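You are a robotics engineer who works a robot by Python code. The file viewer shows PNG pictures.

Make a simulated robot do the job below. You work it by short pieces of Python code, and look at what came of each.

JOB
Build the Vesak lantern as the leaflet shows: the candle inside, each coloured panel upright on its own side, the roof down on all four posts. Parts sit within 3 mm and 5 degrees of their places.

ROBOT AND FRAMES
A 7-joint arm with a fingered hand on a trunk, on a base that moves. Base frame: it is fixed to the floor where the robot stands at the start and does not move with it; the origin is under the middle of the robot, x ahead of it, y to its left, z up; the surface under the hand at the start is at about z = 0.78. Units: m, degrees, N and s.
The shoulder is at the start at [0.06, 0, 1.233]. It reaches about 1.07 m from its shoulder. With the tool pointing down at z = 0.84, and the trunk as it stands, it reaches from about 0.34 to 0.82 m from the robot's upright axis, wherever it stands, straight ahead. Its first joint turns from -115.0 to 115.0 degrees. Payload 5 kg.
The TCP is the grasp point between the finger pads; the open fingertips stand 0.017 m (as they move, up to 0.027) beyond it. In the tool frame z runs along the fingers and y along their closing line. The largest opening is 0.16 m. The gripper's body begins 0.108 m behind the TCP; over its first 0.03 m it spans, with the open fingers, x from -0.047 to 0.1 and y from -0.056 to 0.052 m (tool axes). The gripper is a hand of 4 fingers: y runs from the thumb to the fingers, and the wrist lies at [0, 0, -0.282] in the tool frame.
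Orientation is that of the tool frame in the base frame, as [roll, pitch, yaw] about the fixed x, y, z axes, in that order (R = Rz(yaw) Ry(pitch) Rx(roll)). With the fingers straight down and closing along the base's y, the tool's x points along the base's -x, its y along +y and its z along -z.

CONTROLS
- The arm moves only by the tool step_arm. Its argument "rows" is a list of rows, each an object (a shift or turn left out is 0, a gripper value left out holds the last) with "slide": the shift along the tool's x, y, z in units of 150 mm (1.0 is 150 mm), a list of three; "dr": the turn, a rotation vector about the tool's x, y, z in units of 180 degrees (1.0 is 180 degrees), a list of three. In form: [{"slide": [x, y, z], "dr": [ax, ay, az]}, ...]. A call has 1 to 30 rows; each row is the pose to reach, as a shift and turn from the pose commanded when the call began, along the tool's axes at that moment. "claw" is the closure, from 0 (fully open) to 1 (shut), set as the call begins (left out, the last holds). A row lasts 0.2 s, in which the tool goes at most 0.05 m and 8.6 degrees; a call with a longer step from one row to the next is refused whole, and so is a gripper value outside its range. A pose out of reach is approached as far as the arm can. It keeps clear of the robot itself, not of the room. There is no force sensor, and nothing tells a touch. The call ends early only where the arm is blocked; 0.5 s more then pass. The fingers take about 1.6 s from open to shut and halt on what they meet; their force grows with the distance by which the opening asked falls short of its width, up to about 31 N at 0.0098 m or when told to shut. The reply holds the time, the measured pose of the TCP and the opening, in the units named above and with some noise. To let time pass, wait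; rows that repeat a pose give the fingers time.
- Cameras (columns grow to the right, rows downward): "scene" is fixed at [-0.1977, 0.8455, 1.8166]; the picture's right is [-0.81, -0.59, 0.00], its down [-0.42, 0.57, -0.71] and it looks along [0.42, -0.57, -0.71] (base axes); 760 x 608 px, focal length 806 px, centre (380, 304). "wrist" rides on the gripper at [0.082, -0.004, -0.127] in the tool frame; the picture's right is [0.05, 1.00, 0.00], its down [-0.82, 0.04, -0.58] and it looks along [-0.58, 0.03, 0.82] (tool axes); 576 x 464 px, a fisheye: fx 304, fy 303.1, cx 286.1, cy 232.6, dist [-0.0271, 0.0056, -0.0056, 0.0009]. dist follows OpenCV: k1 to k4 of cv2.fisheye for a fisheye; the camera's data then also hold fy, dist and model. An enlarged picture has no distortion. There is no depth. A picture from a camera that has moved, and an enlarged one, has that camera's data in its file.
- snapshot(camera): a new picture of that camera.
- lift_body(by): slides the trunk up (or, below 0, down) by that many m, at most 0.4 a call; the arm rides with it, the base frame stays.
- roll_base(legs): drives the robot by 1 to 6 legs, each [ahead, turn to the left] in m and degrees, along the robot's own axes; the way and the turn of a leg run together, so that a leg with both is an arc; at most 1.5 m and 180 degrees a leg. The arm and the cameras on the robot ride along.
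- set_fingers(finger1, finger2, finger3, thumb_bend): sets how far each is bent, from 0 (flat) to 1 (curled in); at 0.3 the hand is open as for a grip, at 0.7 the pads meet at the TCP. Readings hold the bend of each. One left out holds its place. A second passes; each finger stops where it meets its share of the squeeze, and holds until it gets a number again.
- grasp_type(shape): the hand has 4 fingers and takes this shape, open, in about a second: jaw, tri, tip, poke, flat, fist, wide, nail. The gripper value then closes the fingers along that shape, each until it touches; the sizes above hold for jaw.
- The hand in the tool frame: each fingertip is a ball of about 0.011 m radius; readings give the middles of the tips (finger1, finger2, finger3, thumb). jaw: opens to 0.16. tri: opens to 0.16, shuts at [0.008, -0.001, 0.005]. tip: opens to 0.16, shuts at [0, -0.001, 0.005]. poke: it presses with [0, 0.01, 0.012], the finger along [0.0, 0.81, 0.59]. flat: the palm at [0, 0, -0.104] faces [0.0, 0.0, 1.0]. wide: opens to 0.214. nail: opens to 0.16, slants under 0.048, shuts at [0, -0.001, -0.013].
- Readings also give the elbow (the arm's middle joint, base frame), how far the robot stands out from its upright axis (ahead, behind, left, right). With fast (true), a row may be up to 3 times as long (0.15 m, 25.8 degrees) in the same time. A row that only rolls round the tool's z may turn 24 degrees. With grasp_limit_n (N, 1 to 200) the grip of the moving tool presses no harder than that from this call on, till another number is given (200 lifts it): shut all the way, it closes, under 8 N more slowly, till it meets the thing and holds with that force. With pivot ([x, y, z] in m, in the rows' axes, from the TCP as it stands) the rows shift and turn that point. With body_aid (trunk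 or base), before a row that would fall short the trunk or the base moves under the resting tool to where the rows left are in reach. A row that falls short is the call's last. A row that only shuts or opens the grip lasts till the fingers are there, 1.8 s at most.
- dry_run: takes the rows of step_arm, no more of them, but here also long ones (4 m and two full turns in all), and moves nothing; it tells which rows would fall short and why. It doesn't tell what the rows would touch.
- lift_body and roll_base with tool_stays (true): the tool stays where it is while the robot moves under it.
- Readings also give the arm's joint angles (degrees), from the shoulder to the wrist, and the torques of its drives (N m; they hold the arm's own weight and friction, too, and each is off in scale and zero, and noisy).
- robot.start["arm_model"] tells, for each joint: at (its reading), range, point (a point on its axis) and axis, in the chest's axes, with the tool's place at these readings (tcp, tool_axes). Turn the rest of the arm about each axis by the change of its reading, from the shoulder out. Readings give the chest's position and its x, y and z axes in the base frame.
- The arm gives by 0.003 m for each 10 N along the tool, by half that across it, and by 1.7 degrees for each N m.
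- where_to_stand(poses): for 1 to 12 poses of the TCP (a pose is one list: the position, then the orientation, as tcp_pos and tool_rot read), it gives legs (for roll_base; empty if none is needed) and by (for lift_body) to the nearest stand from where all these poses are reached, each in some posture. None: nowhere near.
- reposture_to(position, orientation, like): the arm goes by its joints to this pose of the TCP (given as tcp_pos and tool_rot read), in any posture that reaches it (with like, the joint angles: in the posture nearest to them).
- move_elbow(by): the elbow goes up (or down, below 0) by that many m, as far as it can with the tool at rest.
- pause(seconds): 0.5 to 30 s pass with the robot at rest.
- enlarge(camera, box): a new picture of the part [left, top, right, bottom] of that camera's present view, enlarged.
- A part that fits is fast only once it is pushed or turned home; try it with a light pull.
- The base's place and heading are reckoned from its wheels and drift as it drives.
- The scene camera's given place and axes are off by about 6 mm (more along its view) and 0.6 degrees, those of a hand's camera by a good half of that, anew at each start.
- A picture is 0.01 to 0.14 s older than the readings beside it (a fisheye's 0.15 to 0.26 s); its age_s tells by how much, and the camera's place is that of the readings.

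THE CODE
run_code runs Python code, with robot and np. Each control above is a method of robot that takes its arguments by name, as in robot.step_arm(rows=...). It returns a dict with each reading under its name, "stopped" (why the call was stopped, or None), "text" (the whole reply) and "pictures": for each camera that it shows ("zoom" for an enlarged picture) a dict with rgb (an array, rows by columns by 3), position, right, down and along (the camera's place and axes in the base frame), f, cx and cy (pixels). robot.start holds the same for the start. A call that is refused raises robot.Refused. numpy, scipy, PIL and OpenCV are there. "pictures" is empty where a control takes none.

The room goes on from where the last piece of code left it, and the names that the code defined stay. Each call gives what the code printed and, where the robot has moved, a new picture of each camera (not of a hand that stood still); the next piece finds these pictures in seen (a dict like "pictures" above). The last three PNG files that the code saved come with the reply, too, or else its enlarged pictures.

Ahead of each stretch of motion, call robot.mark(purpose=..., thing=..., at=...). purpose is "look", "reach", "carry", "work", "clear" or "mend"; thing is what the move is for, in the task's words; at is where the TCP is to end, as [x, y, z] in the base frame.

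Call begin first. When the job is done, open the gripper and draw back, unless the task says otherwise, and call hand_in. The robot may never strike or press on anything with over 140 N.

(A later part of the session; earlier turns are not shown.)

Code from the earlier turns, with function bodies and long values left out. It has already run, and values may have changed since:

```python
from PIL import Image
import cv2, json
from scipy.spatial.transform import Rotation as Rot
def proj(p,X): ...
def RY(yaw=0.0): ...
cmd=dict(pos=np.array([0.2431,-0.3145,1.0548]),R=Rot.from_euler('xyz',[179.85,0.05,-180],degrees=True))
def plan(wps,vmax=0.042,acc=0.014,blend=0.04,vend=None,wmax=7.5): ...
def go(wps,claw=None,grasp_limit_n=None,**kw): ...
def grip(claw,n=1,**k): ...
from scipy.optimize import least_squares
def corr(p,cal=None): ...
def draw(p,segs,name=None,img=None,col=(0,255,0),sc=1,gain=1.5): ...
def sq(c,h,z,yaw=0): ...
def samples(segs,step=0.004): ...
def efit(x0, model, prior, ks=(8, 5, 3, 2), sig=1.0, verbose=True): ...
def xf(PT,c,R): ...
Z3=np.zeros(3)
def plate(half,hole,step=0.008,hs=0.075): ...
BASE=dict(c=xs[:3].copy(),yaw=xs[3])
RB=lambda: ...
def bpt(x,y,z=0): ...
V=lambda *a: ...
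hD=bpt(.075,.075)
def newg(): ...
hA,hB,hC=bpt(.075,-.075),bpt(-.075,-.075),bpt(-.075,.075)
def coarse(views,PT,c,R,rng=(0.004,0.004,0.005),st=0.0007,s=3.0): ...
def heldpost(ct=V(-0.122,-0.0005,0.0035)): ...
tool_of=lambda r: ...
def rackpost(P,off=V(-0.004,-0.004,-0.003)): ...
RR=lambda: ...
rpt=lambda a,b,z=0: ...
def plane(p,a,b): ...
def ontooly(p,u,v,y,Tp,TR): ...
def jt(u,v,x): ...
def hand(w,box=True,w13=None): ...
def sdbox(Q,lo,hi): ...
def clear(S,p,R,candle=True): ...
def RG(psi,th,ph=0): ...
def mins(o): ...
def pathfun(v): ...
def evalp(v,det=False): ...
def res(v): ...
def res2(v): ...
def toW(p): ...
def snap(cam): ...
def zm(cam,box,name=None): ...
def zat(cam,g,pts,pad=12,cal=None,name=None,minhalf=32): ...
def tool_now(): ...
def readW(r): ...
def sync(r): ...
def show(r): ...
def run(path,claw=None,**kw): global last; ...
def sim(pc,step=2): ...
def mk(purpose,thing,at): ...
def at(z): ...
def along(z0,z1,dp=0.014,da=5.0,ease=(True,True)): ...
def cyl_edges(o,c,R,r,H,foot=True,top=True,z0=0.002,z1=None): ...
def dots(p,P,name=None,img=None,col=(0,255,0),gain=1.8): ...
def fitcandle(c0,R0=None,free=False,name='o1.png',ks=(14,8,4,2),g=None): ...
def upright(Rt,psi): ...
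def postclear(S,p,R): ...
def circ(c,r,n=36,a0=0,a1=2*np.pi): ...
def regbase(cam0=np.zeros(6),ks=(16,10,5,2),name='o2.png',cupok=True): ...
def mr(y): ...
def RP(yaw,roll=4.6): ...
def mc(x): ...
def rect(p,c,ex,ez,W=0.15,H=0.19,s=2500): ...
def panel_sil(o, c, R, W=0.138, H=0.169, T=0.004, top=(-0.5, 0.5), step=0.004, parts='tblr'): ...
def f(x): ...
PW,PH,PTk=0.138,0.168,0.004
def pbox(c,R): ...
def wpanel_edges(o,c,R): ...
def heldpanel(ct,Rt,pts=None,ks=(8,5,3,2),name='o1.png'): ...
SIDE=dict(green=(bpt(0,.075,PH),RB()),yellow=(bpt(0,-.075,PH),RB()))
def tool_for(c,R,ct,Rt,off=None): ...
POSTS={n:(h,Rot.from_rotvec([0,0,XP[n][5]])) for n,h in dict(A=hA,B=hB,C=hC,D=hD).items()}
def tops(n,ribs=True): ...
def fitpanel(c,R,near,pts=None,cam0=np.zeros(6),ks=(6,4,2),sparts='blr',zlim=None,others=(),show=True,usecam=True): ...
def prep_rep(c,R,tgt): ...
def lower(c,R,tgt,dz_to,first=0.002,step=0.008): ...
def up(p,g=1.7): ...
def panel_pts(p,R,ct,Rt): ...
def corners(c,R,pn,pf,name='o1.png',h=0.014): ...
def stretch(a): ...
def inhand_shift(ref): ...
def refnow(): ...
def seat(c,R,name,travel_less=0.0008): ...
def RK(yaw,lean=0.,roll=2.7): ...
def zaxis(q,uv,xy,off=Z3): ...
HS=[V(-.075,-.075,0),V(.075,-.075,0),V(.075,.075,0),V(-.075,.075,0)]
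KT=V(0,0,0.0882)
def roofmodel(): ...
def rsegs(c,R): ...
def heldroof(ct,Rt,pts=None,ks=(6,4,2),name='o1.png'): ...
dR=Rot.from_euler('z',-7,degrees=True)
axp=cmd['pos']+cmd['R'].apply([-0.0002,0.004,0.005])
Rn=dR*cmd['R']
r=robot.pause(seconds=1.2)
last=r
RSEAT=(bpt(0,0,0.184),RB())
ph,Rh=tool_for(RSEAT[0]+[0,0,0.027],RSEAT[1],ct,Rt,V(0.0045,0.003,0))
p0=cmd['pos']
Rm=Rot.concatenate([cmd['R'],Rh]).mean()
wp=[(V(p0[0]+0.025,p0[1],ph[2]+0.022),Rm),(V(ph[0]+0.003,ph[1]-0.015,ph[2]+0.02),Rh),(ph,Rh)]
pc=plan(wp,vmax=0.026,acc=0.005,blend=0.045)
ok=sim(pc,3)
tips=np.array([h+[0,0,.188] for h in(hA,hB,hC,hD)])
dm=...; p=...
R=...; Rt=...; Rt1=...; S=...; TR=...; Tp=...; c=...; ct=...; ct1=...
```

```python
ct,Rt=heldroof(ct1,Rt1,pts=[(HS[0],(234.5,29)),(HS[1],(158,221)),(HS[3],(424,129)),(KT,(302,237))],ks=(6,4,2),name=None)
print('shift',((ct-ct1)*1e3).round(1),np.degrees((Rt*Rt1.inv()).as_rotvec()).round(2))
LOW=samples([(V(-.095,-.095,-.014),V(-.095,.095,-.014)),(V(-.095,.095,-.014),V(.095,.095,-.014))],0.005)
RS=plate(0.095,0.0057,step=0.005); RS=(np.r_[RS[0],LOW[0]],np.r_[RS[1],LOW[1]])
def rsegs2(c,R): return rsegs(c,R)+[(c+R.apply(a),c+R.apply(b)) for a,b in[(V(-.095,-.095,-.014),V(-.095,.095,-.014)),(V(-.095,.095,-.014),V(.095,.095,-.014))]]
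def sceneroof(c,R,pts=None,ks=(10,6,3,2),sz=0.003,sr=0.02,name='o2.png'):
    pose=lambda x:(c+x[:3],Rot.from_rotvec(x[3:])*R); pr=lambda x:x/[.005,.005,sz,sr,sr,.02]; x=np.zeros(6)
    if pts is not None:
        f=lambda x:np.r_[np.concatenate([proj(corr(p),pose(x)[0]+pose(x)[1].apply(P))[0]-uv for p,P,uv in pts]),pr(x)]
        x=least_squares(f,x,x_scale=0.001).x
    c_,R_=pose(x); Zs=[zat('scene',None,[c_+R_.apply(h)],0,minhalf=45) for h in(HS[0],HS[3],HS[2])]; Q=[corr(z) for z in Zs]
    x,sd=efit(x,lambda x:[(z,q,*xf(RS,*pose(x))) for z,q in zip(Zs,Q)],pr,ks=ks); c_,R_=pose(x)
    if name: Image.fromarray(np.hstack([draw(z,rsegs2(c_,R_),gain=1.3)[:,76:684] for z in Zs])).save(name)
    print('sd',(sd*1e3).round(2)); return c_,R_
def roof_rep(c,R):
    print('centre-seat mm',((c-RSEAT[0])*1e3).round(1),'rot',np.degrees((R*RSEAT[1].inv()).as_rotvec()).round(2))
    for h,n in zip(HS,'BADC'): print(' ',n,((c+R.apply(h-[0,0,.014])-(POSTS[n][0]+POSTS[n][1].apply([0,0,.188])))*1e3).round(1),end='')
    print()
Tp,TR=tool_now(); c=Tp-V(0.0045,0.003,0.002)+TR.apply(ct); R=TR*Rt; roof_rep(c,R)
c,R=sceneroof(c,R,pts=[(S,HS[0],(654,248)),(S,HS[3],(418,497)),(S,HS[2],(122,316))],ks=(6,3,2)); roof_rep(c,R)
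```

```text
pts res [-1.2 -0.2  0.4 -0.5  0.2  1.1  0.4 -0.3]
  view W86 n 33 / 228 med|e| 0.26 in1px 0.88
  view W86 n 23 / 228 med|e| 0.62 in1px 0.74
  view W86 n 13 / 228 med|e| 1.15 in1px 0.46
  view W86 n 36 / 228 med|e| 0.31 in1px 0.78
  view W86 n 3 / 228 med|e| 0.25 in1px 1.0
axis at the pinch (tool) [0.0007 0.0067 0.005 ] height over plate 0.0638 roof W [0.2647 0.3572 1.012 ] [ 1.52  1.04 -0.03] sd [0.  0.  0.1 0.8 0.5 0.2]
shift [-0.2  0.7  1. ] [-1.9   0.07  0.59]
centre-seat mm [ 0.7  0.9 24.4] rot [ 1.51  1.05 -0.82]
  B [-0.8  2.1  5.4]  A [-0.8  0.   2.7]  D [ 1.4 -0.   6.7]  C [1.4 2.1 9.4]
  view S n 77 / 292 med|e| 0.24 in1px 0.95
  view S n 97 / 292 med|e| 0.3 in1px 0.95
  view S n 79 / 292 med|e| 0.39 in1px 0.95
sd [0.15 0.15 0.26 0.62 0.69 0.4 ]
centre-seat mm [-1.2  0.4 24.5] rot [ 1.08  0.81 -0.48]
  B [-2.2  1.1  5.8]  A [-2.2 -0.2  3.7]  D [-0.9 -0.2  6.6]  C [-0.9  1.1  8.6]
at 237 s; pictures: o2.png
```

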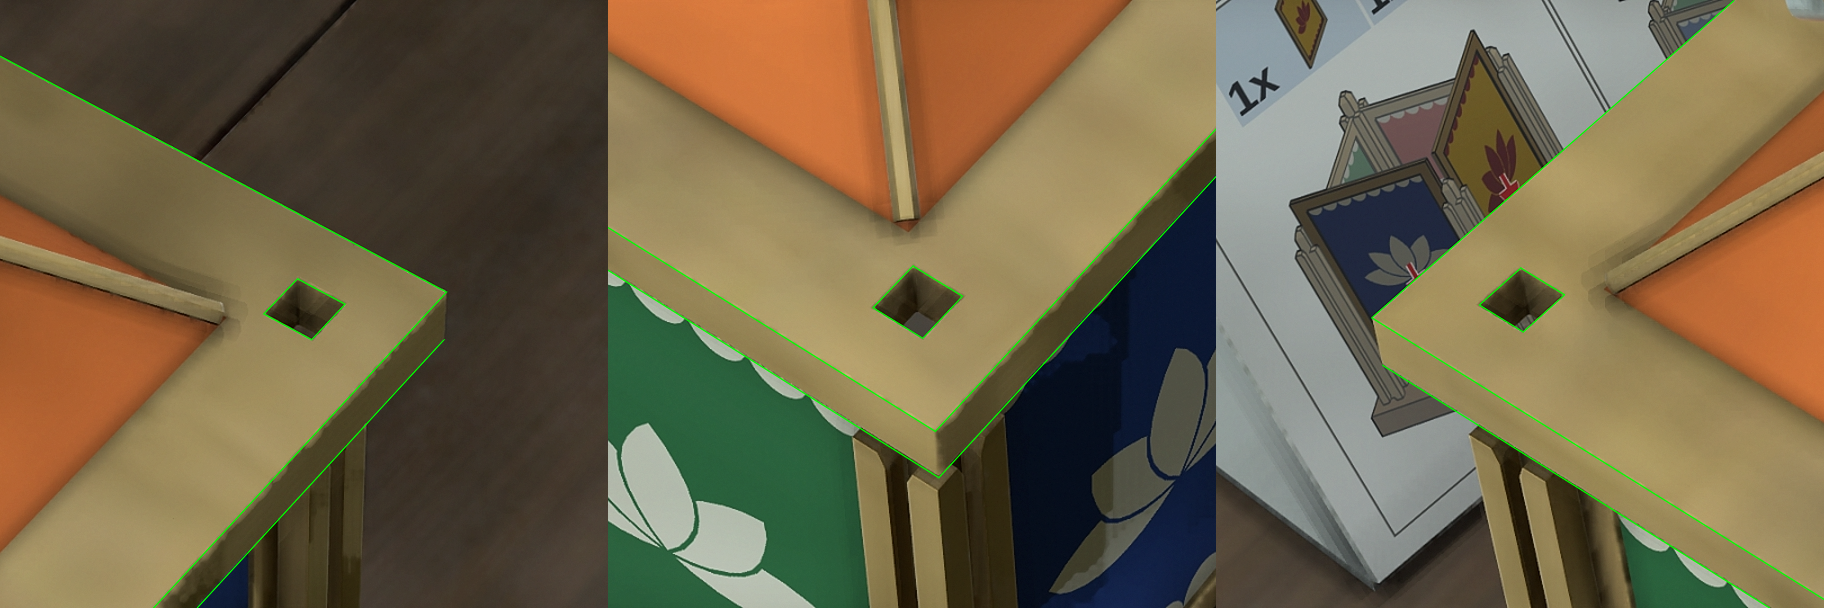

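```python
def through(c,R,ct,Rt,name='o1.png',which=(0,3,1)):
    g=newg(); Tp,TR=tool_now(); cw=Tp+TR.apply(ct); Rw=TR*Rt; T=lambda P:cw+(Rw*R.inv()).apply(np.atleast_2d(P)-c); ims=[]
    for i in which:
        n='BADC'[i]; z=zat('wrist',g,[cw+Rw.apply(HS[i]-[0,0,.007])],0,minhalf=16); im=np.clip(z['rgb'].astype(float)*2.2,0,255).astype(np.uint8); im2=im.copy()
        S_=[(cw+Rw.apply(a),cw+Rw.apply(b)) for zz in(0,-.014) for a,b in sq(HS[i],0.0057,zz)]; draw(z,S_,img=im2)
        po=lambda P:T(POSTS[n][0]+POSTS[n][1].apply(P))[0]
        draw(z,[(po(a),po(b)) for a,b in sq(Z3,.005,.183)+sq(Z3,.0025,.188)],img=im2,col=(255,0,0))
        draw(z,[(po(a),po(b)) for sx in(-1,1) for sy in(-1,1) for a,b in sq(V(sx*.0072,sy*.0072,0),.0028,.170)],img=im2,col=(0,120,255))
        ims.append(np.vstack([cv2.resize(im,(576,576)),cv2.resize(im2,(576,576))]))
    Image.fromarray(np.hstack(ims)).save(name)
through(c,R,ct,Rt)
```

```text
at 237 s; pictures: o1.png
```

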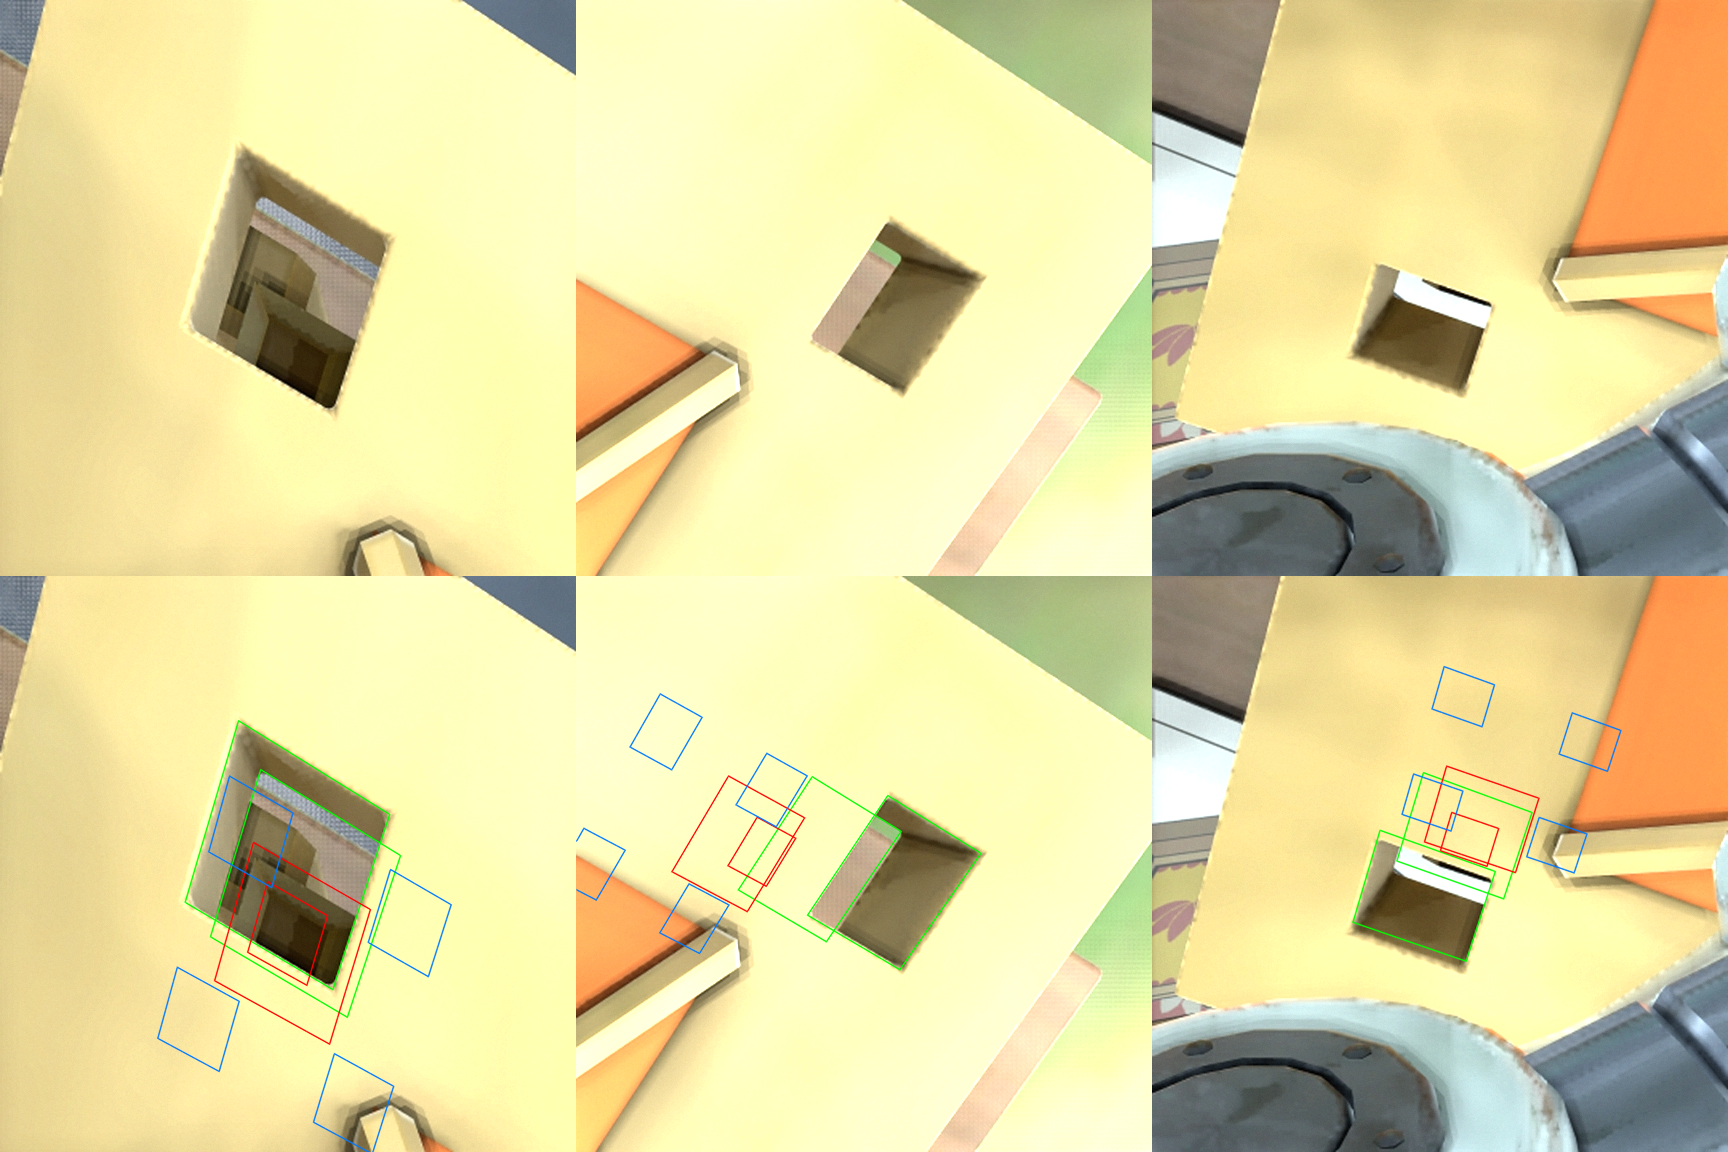

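```python
c=c+V(-0.0004,-0.0001,0)
pc=lower(c,R,RSEAT,0.0125,first=0.001,step=0.004); pc=[(pc[0][0]+[0,0,0.001],pc[0][1])]+pc
run(pc); print(last['fingertips'])
ct1,Rt1=ct.copy(),Rt
ct,Rt=heldroof(ct,Rt,ks=(10,6,4,2),name='o3.png'); print('shift',((ct-ct1)*1e3).round(1),np.degrees((Rt*Rt1.inv()).as_rotvec()).round(2))
c,R=sceneroof(RSEAT[0]+[0,0,0.0125],RSEAT[1],ks=(14,8,4,2)); roof_rep(c,R)
through(c,R,ct,Rt)
```

```text
t 237.9 tcpW [0.268  0.3507 1.0685] -cmd mm [-1.3  0.4  0.7] deg [-0.05  0.01  0.05] w 0.0075 q [-3.0, 23.0, 54.3, 120.4, -30.2, 56.9, -63.8]
[[0.0297, 0.003, 0.0025], [-0.0001, 0.0284, 0.0063], [-0.0295, 0.0017, 0.0031], [0.0008, -0.0138, 0.0034]]
  view W88 n 34 / 228 med|e| 0.27 in1px 0.74
  view W88 n 27 / 228 med|e| 0.41 in1px 0.7
  view W88 n 19 / 228 med|e| 0.28 in1px 0.95
  view W88 n 36 / 228 med|e| 0.3 in1px 0.92
  view W88 n 9 / 228 med|e| 0.49 in1px 0.78
axis at the pinch (tool) [0.0009 0.0073 0.005 ] height over plate 0.0632 roof W [0.2647 0.3561 1.0013] [ 0.21 -0.15  0.49] sd [0.  0.  0.  0.3 0.3 0.2]
shift [ 0.2  0.4 -0.7] [ 0.26 -0.03 -0.01]
  view S n 77 / 292 med|e| 0.32 in1px 0.95
  view S n 97 / 292 med|e| 0.53 in1px 0.98
  view S n 80 / 292 med|e| 0.52 in1px 0.91
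sd [0.14 0.15 0.26 0.66 0.74 0.42]
centre-seat mm [ 0.4 -0.7 12.7] rot [ 0.17 -0.08  0.02]
  B [ 0.2 -0.9 -6. ]  A [ 0.2 -0.8 -5.7]  D [ 0.2 -0.8 -5.3]  C [ 0.2 -0.9 -5.5]
at 238 s; pictures: scene, wrist, o3.png, o2.png, o1.png
```

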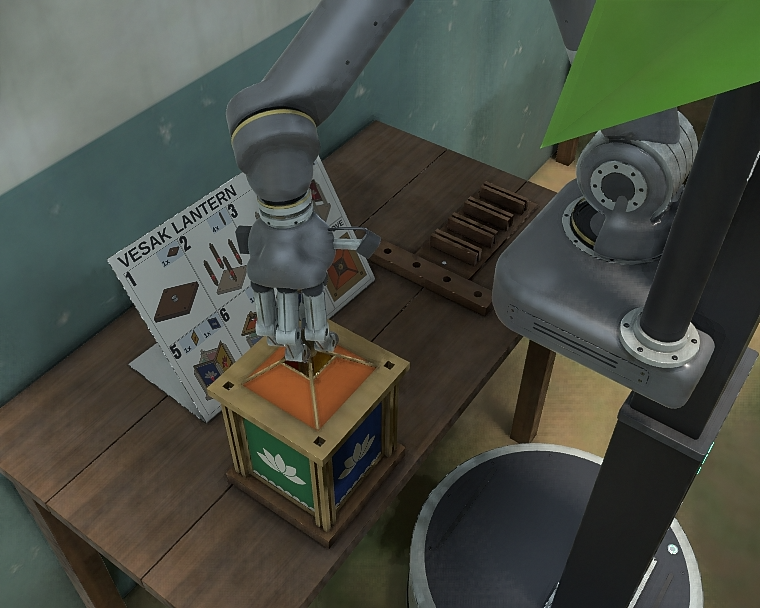

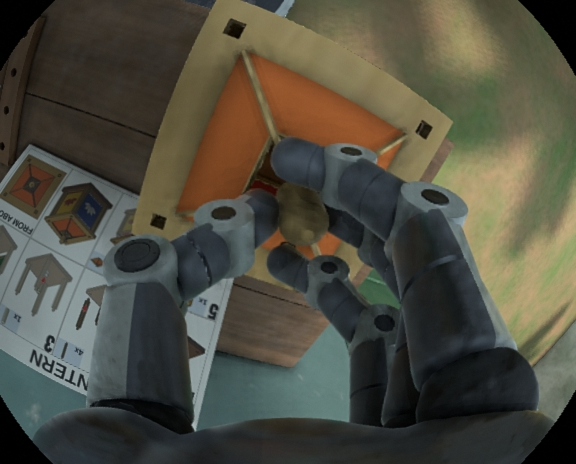

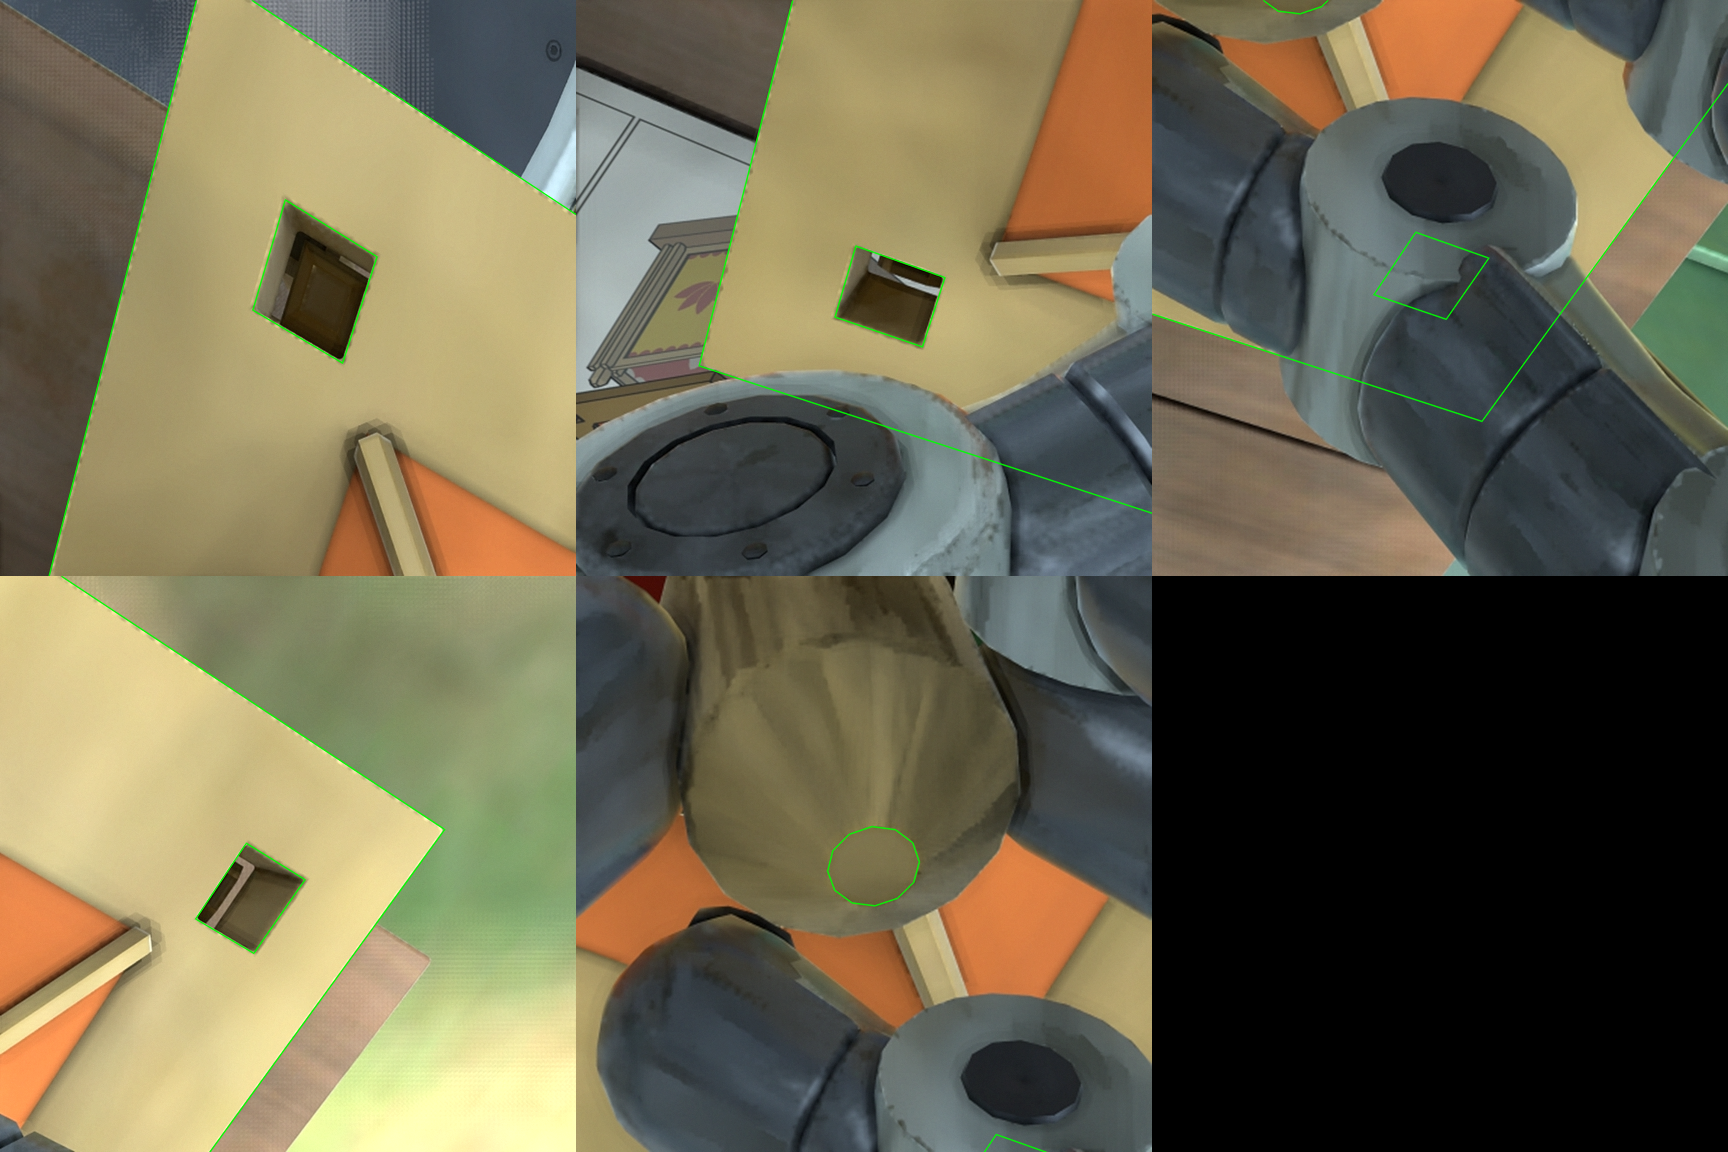

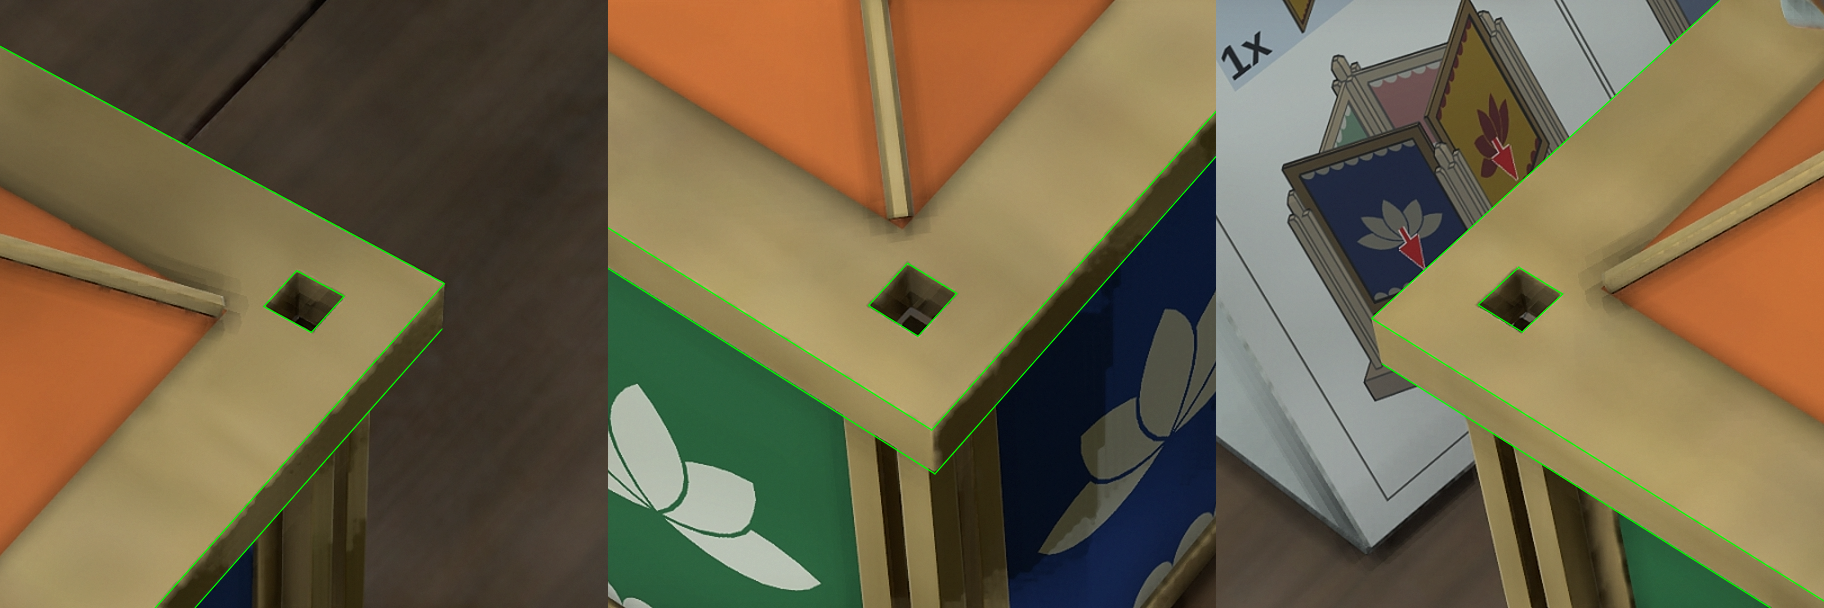

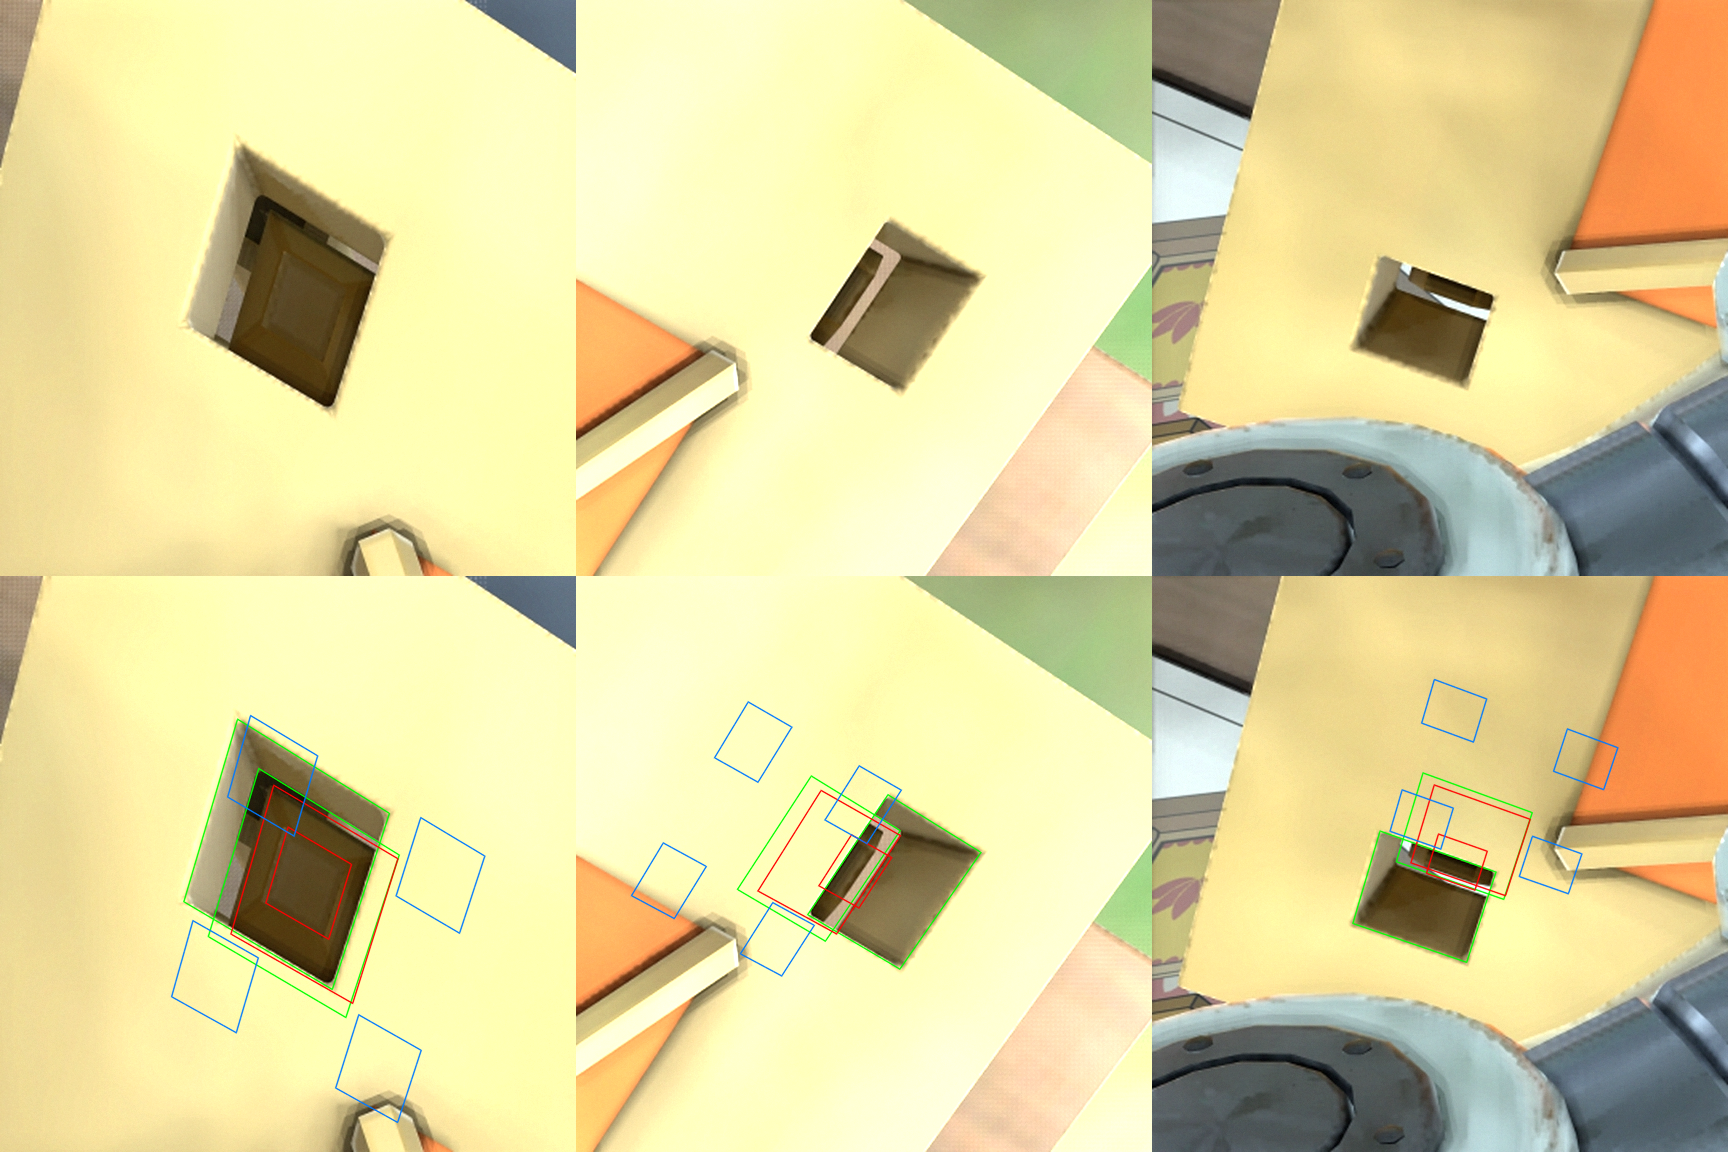

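```python
p0=cmd['pos']+V(-0.0001,0.0003,0)
run([(p0-[0,0,d],cmd['R']) for d in(0.003,0.007,0.0105,0.013,0.015,0.016)]); print(last['fingertips'],last['joint torques'])
ct1,Rt1=ct.copy(),Rt
ct,Rt=heldroof(ct,Rt,ks=(14,8,4,2),name='o1.png'); print('shift',((ct-ct1)*1e3).round(1),np.degrees((Rt*Rt1.inv()).as_rotvec()).round(2))
c,R=sceneroof(RSEAT[0],RSEAT[1],ks=(10,6,4,2)); roof_rep(c,R)
```

```text
t 239.3 tcpW [0.269  0.3508 1.0552] -cmd mm [-0.2  0.2  3.4] deg [-0.01 -0.08  0.05] w 0.0074 q [-4.4, 24.6, 52.9, 120.9, -31.3, 54.9, -62.0]
[[0.0298, 0.001, 0.0034], [-0.0002, 0.028, 0.0058], [-0.0295, 0.0017, 0.0031], [0.0008, -0.0138, 0.0034]] [-0.48, -10.82, 4.39, -10.48, -0.02, 0.03, 0.08]
  view W90 n 32 / 228 med|e| 0.18 in1px 0.84
  view W90 n 29 / 228 med|e| 0.3 in1px 0.83
  view W90 n 18 / 228 med|e| 0.52 in1px 0.72
  view W90 n 37 / 228 med|e| 0.17 in1px 0.81
  view W90 n 10 / 228 med|e| 0.22 in1px 0.7
axis at the pinch (tool) [0.0008 0.0073 0.005 ] height over plate 0.0626 roof W [0.2657 0.3565 0.9877] [-0.08 -0.04  0.52] sd [0.  0.  0.  0.3 0.3 0.2]
shift [ 0.3 -0.4 -0.6] [0.34 0.26 0.1 ]
  view S n 76 / 292 med|e| 0.27 in1px 0.91
  view S n 100 / 292 med|e| 0.51 in1px 0.96
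  view S n 78 / 292 med|e| 0.34 in1px 0.9
sd [0.14 0.15 0.26 0.69 0.78 0.43]
centre-seat mm [ 0.4 -0.8 -0.7] rot [-0.18  0.04  0.  ]
  B [  0.2  -1.  -18.7]  A [  0.2  -1.  -18.8]  D [  0.2  -1.  -19.3]  C [  0.2  -1.1 -19.2]
at 239 s; pictures: scene, wrist, o1.png, o2.png
```

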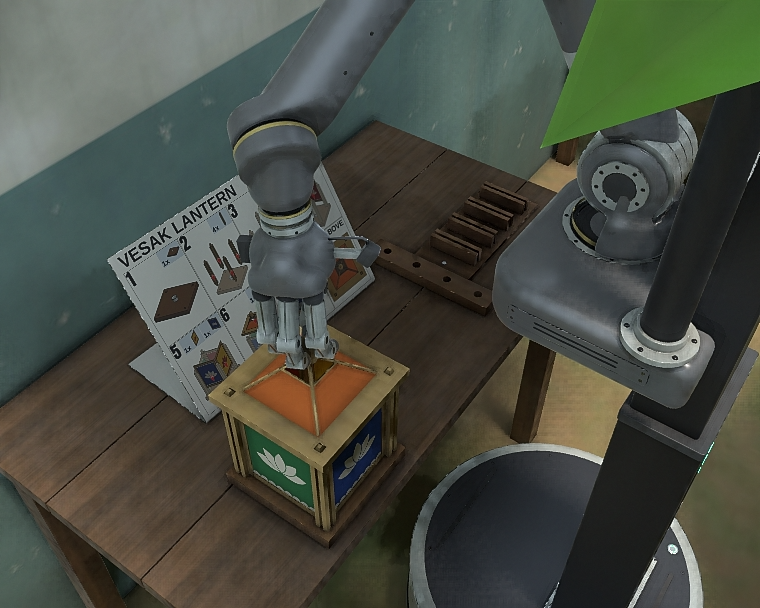

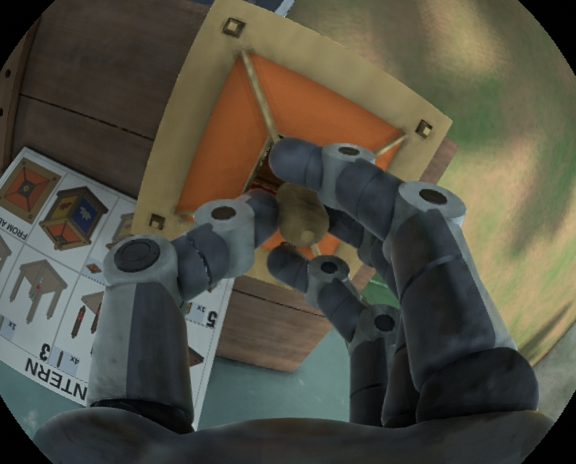

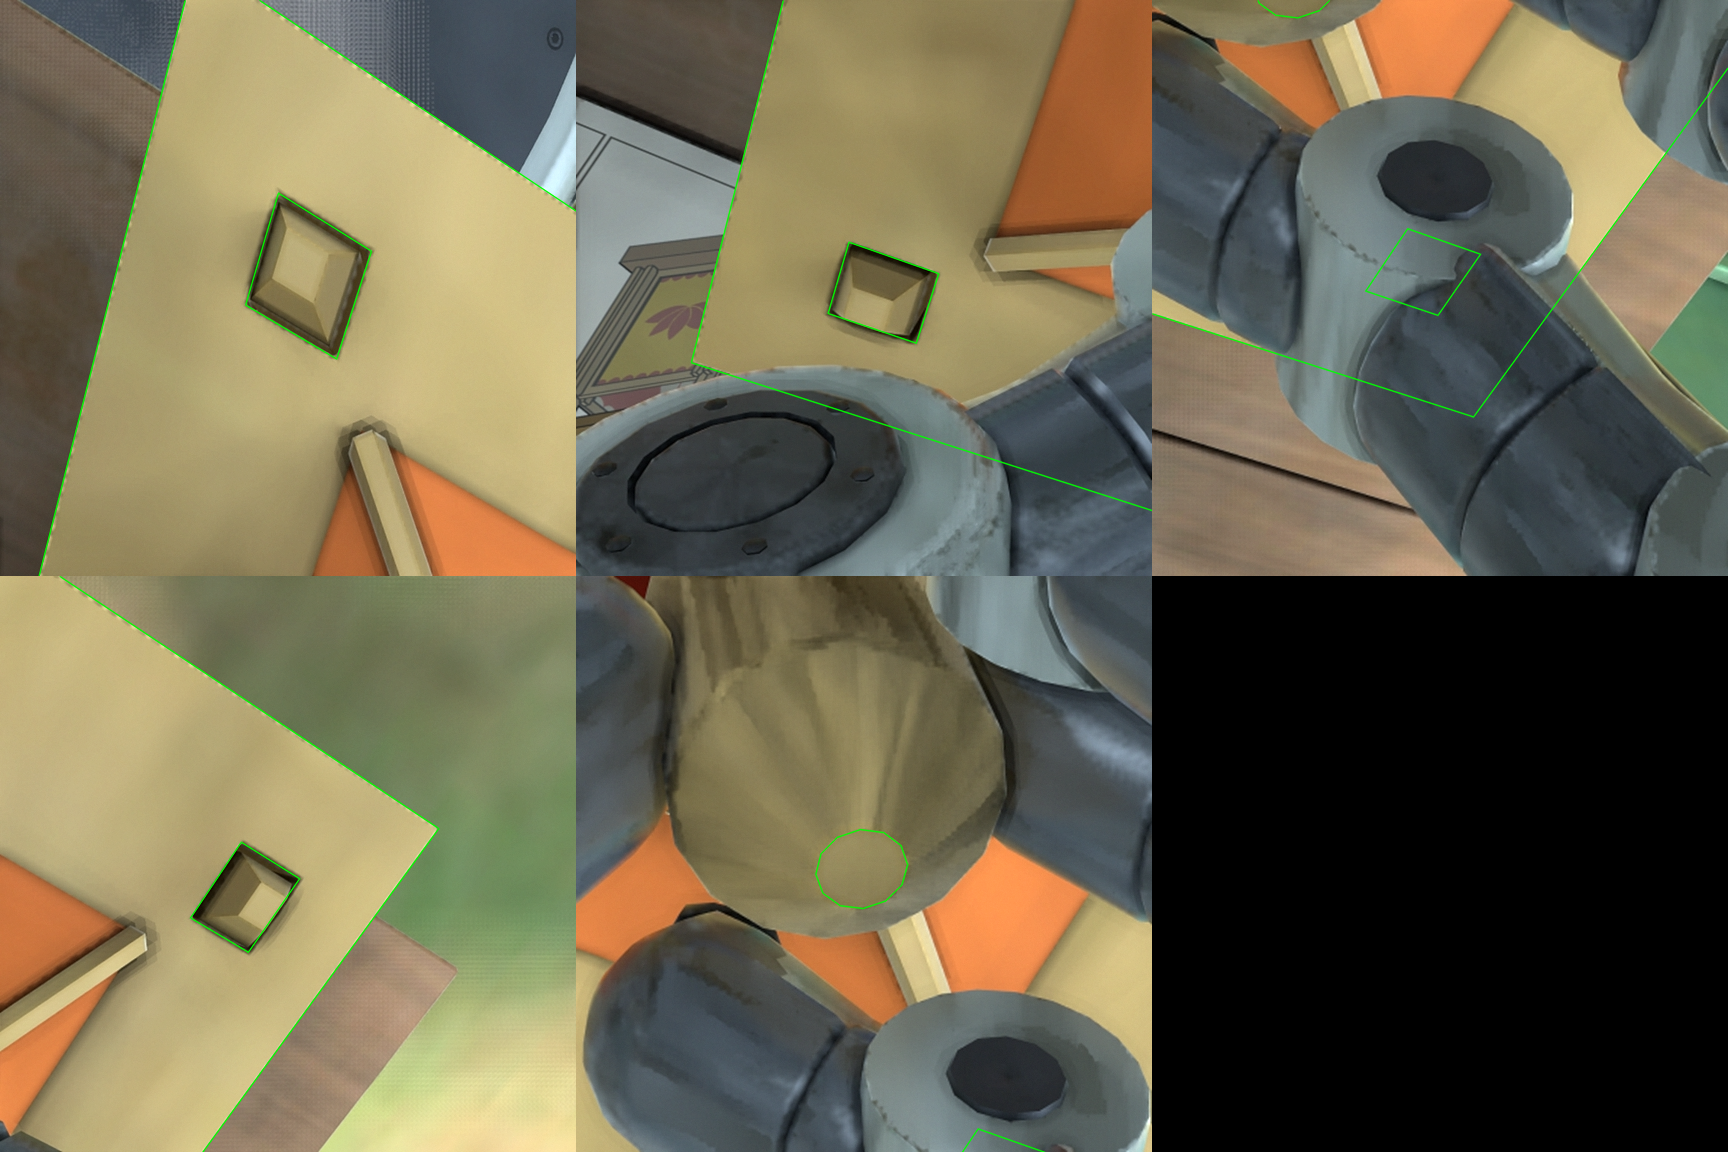

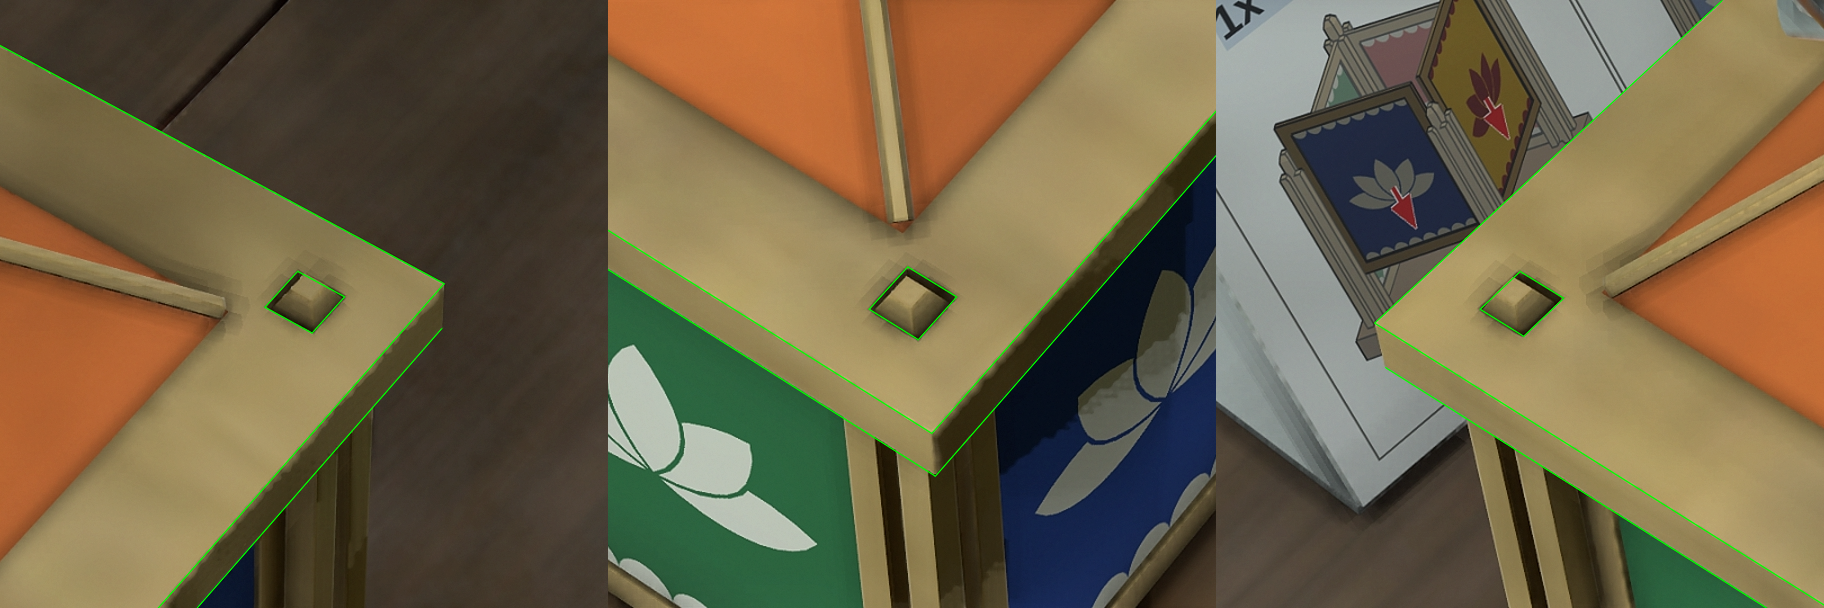

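```python
pe=V(0.34,0.16,1.17)
mk('clear','roof',pe)
run([(cmd['pos']+[0,0,0.0025],cmd['R'])],claw=0.6); grip(0.6); print(last['fingertips'])
p0=cmd['pos']; up_=p0+cmd['R'].apply([0,0.004,0])+[0,0,0.11]
pc=plan([(up_,cmd['R']),(pe,RY(20))],vmax=0.035,acc=0.01)
f=np.array(last['fingertips'])
if sim(pc,3) and f[1,1]>0.036 and f[3,1]<-0.036:
    run(pc,claw=0.3)
```

```text
t 240.0 tcpW [0.2691 0.3512 1.0551] -cmd mm [-0.1  0.6  0.8] deg [-0.01 -0.08  0.05] w 0.0114 q [-4.3, 24.6, 53.0, 120.9, -31.3, 54.9, -62.0]
t 241.0 tcpW [0.2691 0.3512 1.0551] -cmd mm [-0.1  0.6  0.8] deg [-0.01 -0.08  0.05] w 0.0647 q [-4.4, 24.6, 52.9, 120.9, -31.3, 54.9, -62.0]
[[0.0299, 0.0429, 0.0062], [0.0003, 0.0459, 0.0073], [-0.0298, 0.0427, 0.0058], [0.0007, -0.045, 0.0036]]
[0.269 0.351 1.059] [ -4.  24.  53. 121. -31.  56. -63.] 0.0001 elbow [0.19 0.04 1.58] wrist [0.3  0.34 1.34]
[0.268 0.353 1.124] [  2.  17.  59. 117. -27.  66. -71.] 0.0 elbow [0.15 0.03 1.6 ] wrist [0.3  0.34 1.4 ]
[0.293 0.286 1.167] [ 16.   4.  61. 120. -18.  71. -89.] 0.0 elbow [0.07 0.02 1.62] wrist [0.32 0.28 1.45]
[0.326 0.197 1.169] [  24.   -6.   53.  125.  -12.   70. -106.] 0.0 elbow [0.01 0.04 1.62] wrist [0.33 0.19 1.45]
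[0.34 0.16 1.17] [  26.   -8.   49.  126.  -12.   69. -111.] 0.0 elbow [0.   0.04 1.62] wrist [0.34 0.16 1.45]
[0.34 0.16 1.17] [  26.   -8.   49.  126.  -12.   69. -111.] 0.0 elbow [0.   0.04 1.62] wrist [0.34 0.16 1.45]
13 every row is in reach
t 244.1 tcpW [0.3416 0.1611 1.1714] -cmd mm [1.6 1.1 1.4] deg [ 0.22 -0.03  0.05] w 0.1112 q [25.0, -8.0, 48.1, 126.5, -11.8, 69.3, -111.0]
at 244 s; pictures: scene, wrist
```

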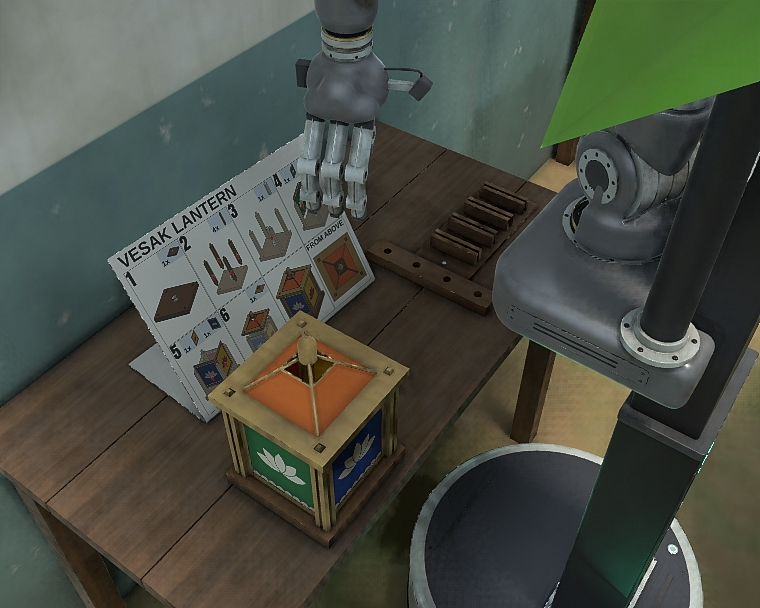

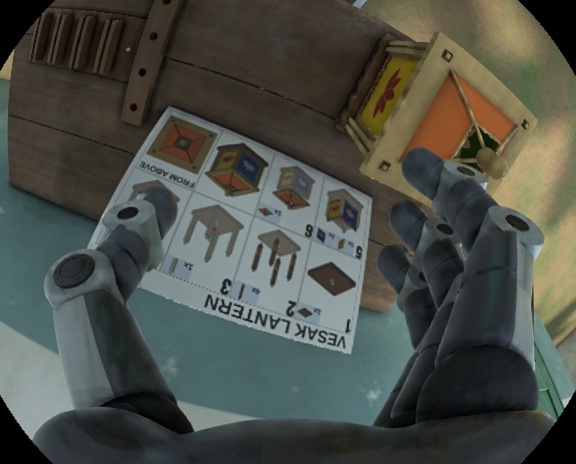

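```python
c,R=sceneroof(RSEAT[0],RSEAT[1],ks=(8,5,3,2),name=None); roof_rep(c,R)
S=zat('scene',None,[bpt(a*.1,b*.1,z) for a in(-1,1) for b in(-1,1) for z in(-.02,.2)],8)
bot=lambda n:[s for s in pbox(*SIDE[n]) if max(s[0][2],s[1][2])<0.81]
Image.fromarray(np.hstack([up(S,1.4),draw(S,bot('green')+bot('blue')+sq(BASE['c'],0.095,BASE['c'][2],np.degrees(BASE['yaw'])),gain=1.4)])).save('o1.png')
L=zm('wrist',[140,100,380,260]); W=zm('wrist',[325,20,465,180])
a=up(L,1.3)[::-1,::-1]; b=up(W,1.5); h=max(a.shape[0],b.shape[0]); padh=lambda i:np.pad(i,((0,h-i.shape[0]),(0,0),(0,0)))
Image.fromarray(np.hstack([padh(a),padh(b)])).save('o2.png')
ims=[]
for n in('green','blue'):
    z=zat('scene',None,[SIDE[n][0]+SIDE[n][1].apply([a_*.03,0,-PH]) for a_ in(-1,1)],4); ims.append(np.vstack([up(z,1.8),draw(z,bot(n),gain=1.8)]))
Image.fromarray(np.hstack(ims)).save('o3.png')
```

```text
view S n 77 / 292 med|e| 0.28 in1px 0.92
  view S n 100 / 292 med|e| 0.5 in1px 0.94
  view S n 78 / 292 med|e| 0.36 in1px 0.87
sd [0.14 0.15 0.26 0.68 0.78 0.43]
centre-seat mm [ 0.5 -0.5 -0.8] rot [-0.18  0.05 -0.02]
  B [  0.2  -0.7 -18.8]  A [  0.2  -0.7 -18.9]  D [  0.3  -0.7 -19.4]  C [  0.3  -0.7 -19.2]
at 244 s; pictures: o1.png, o2.png, o3.png
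```

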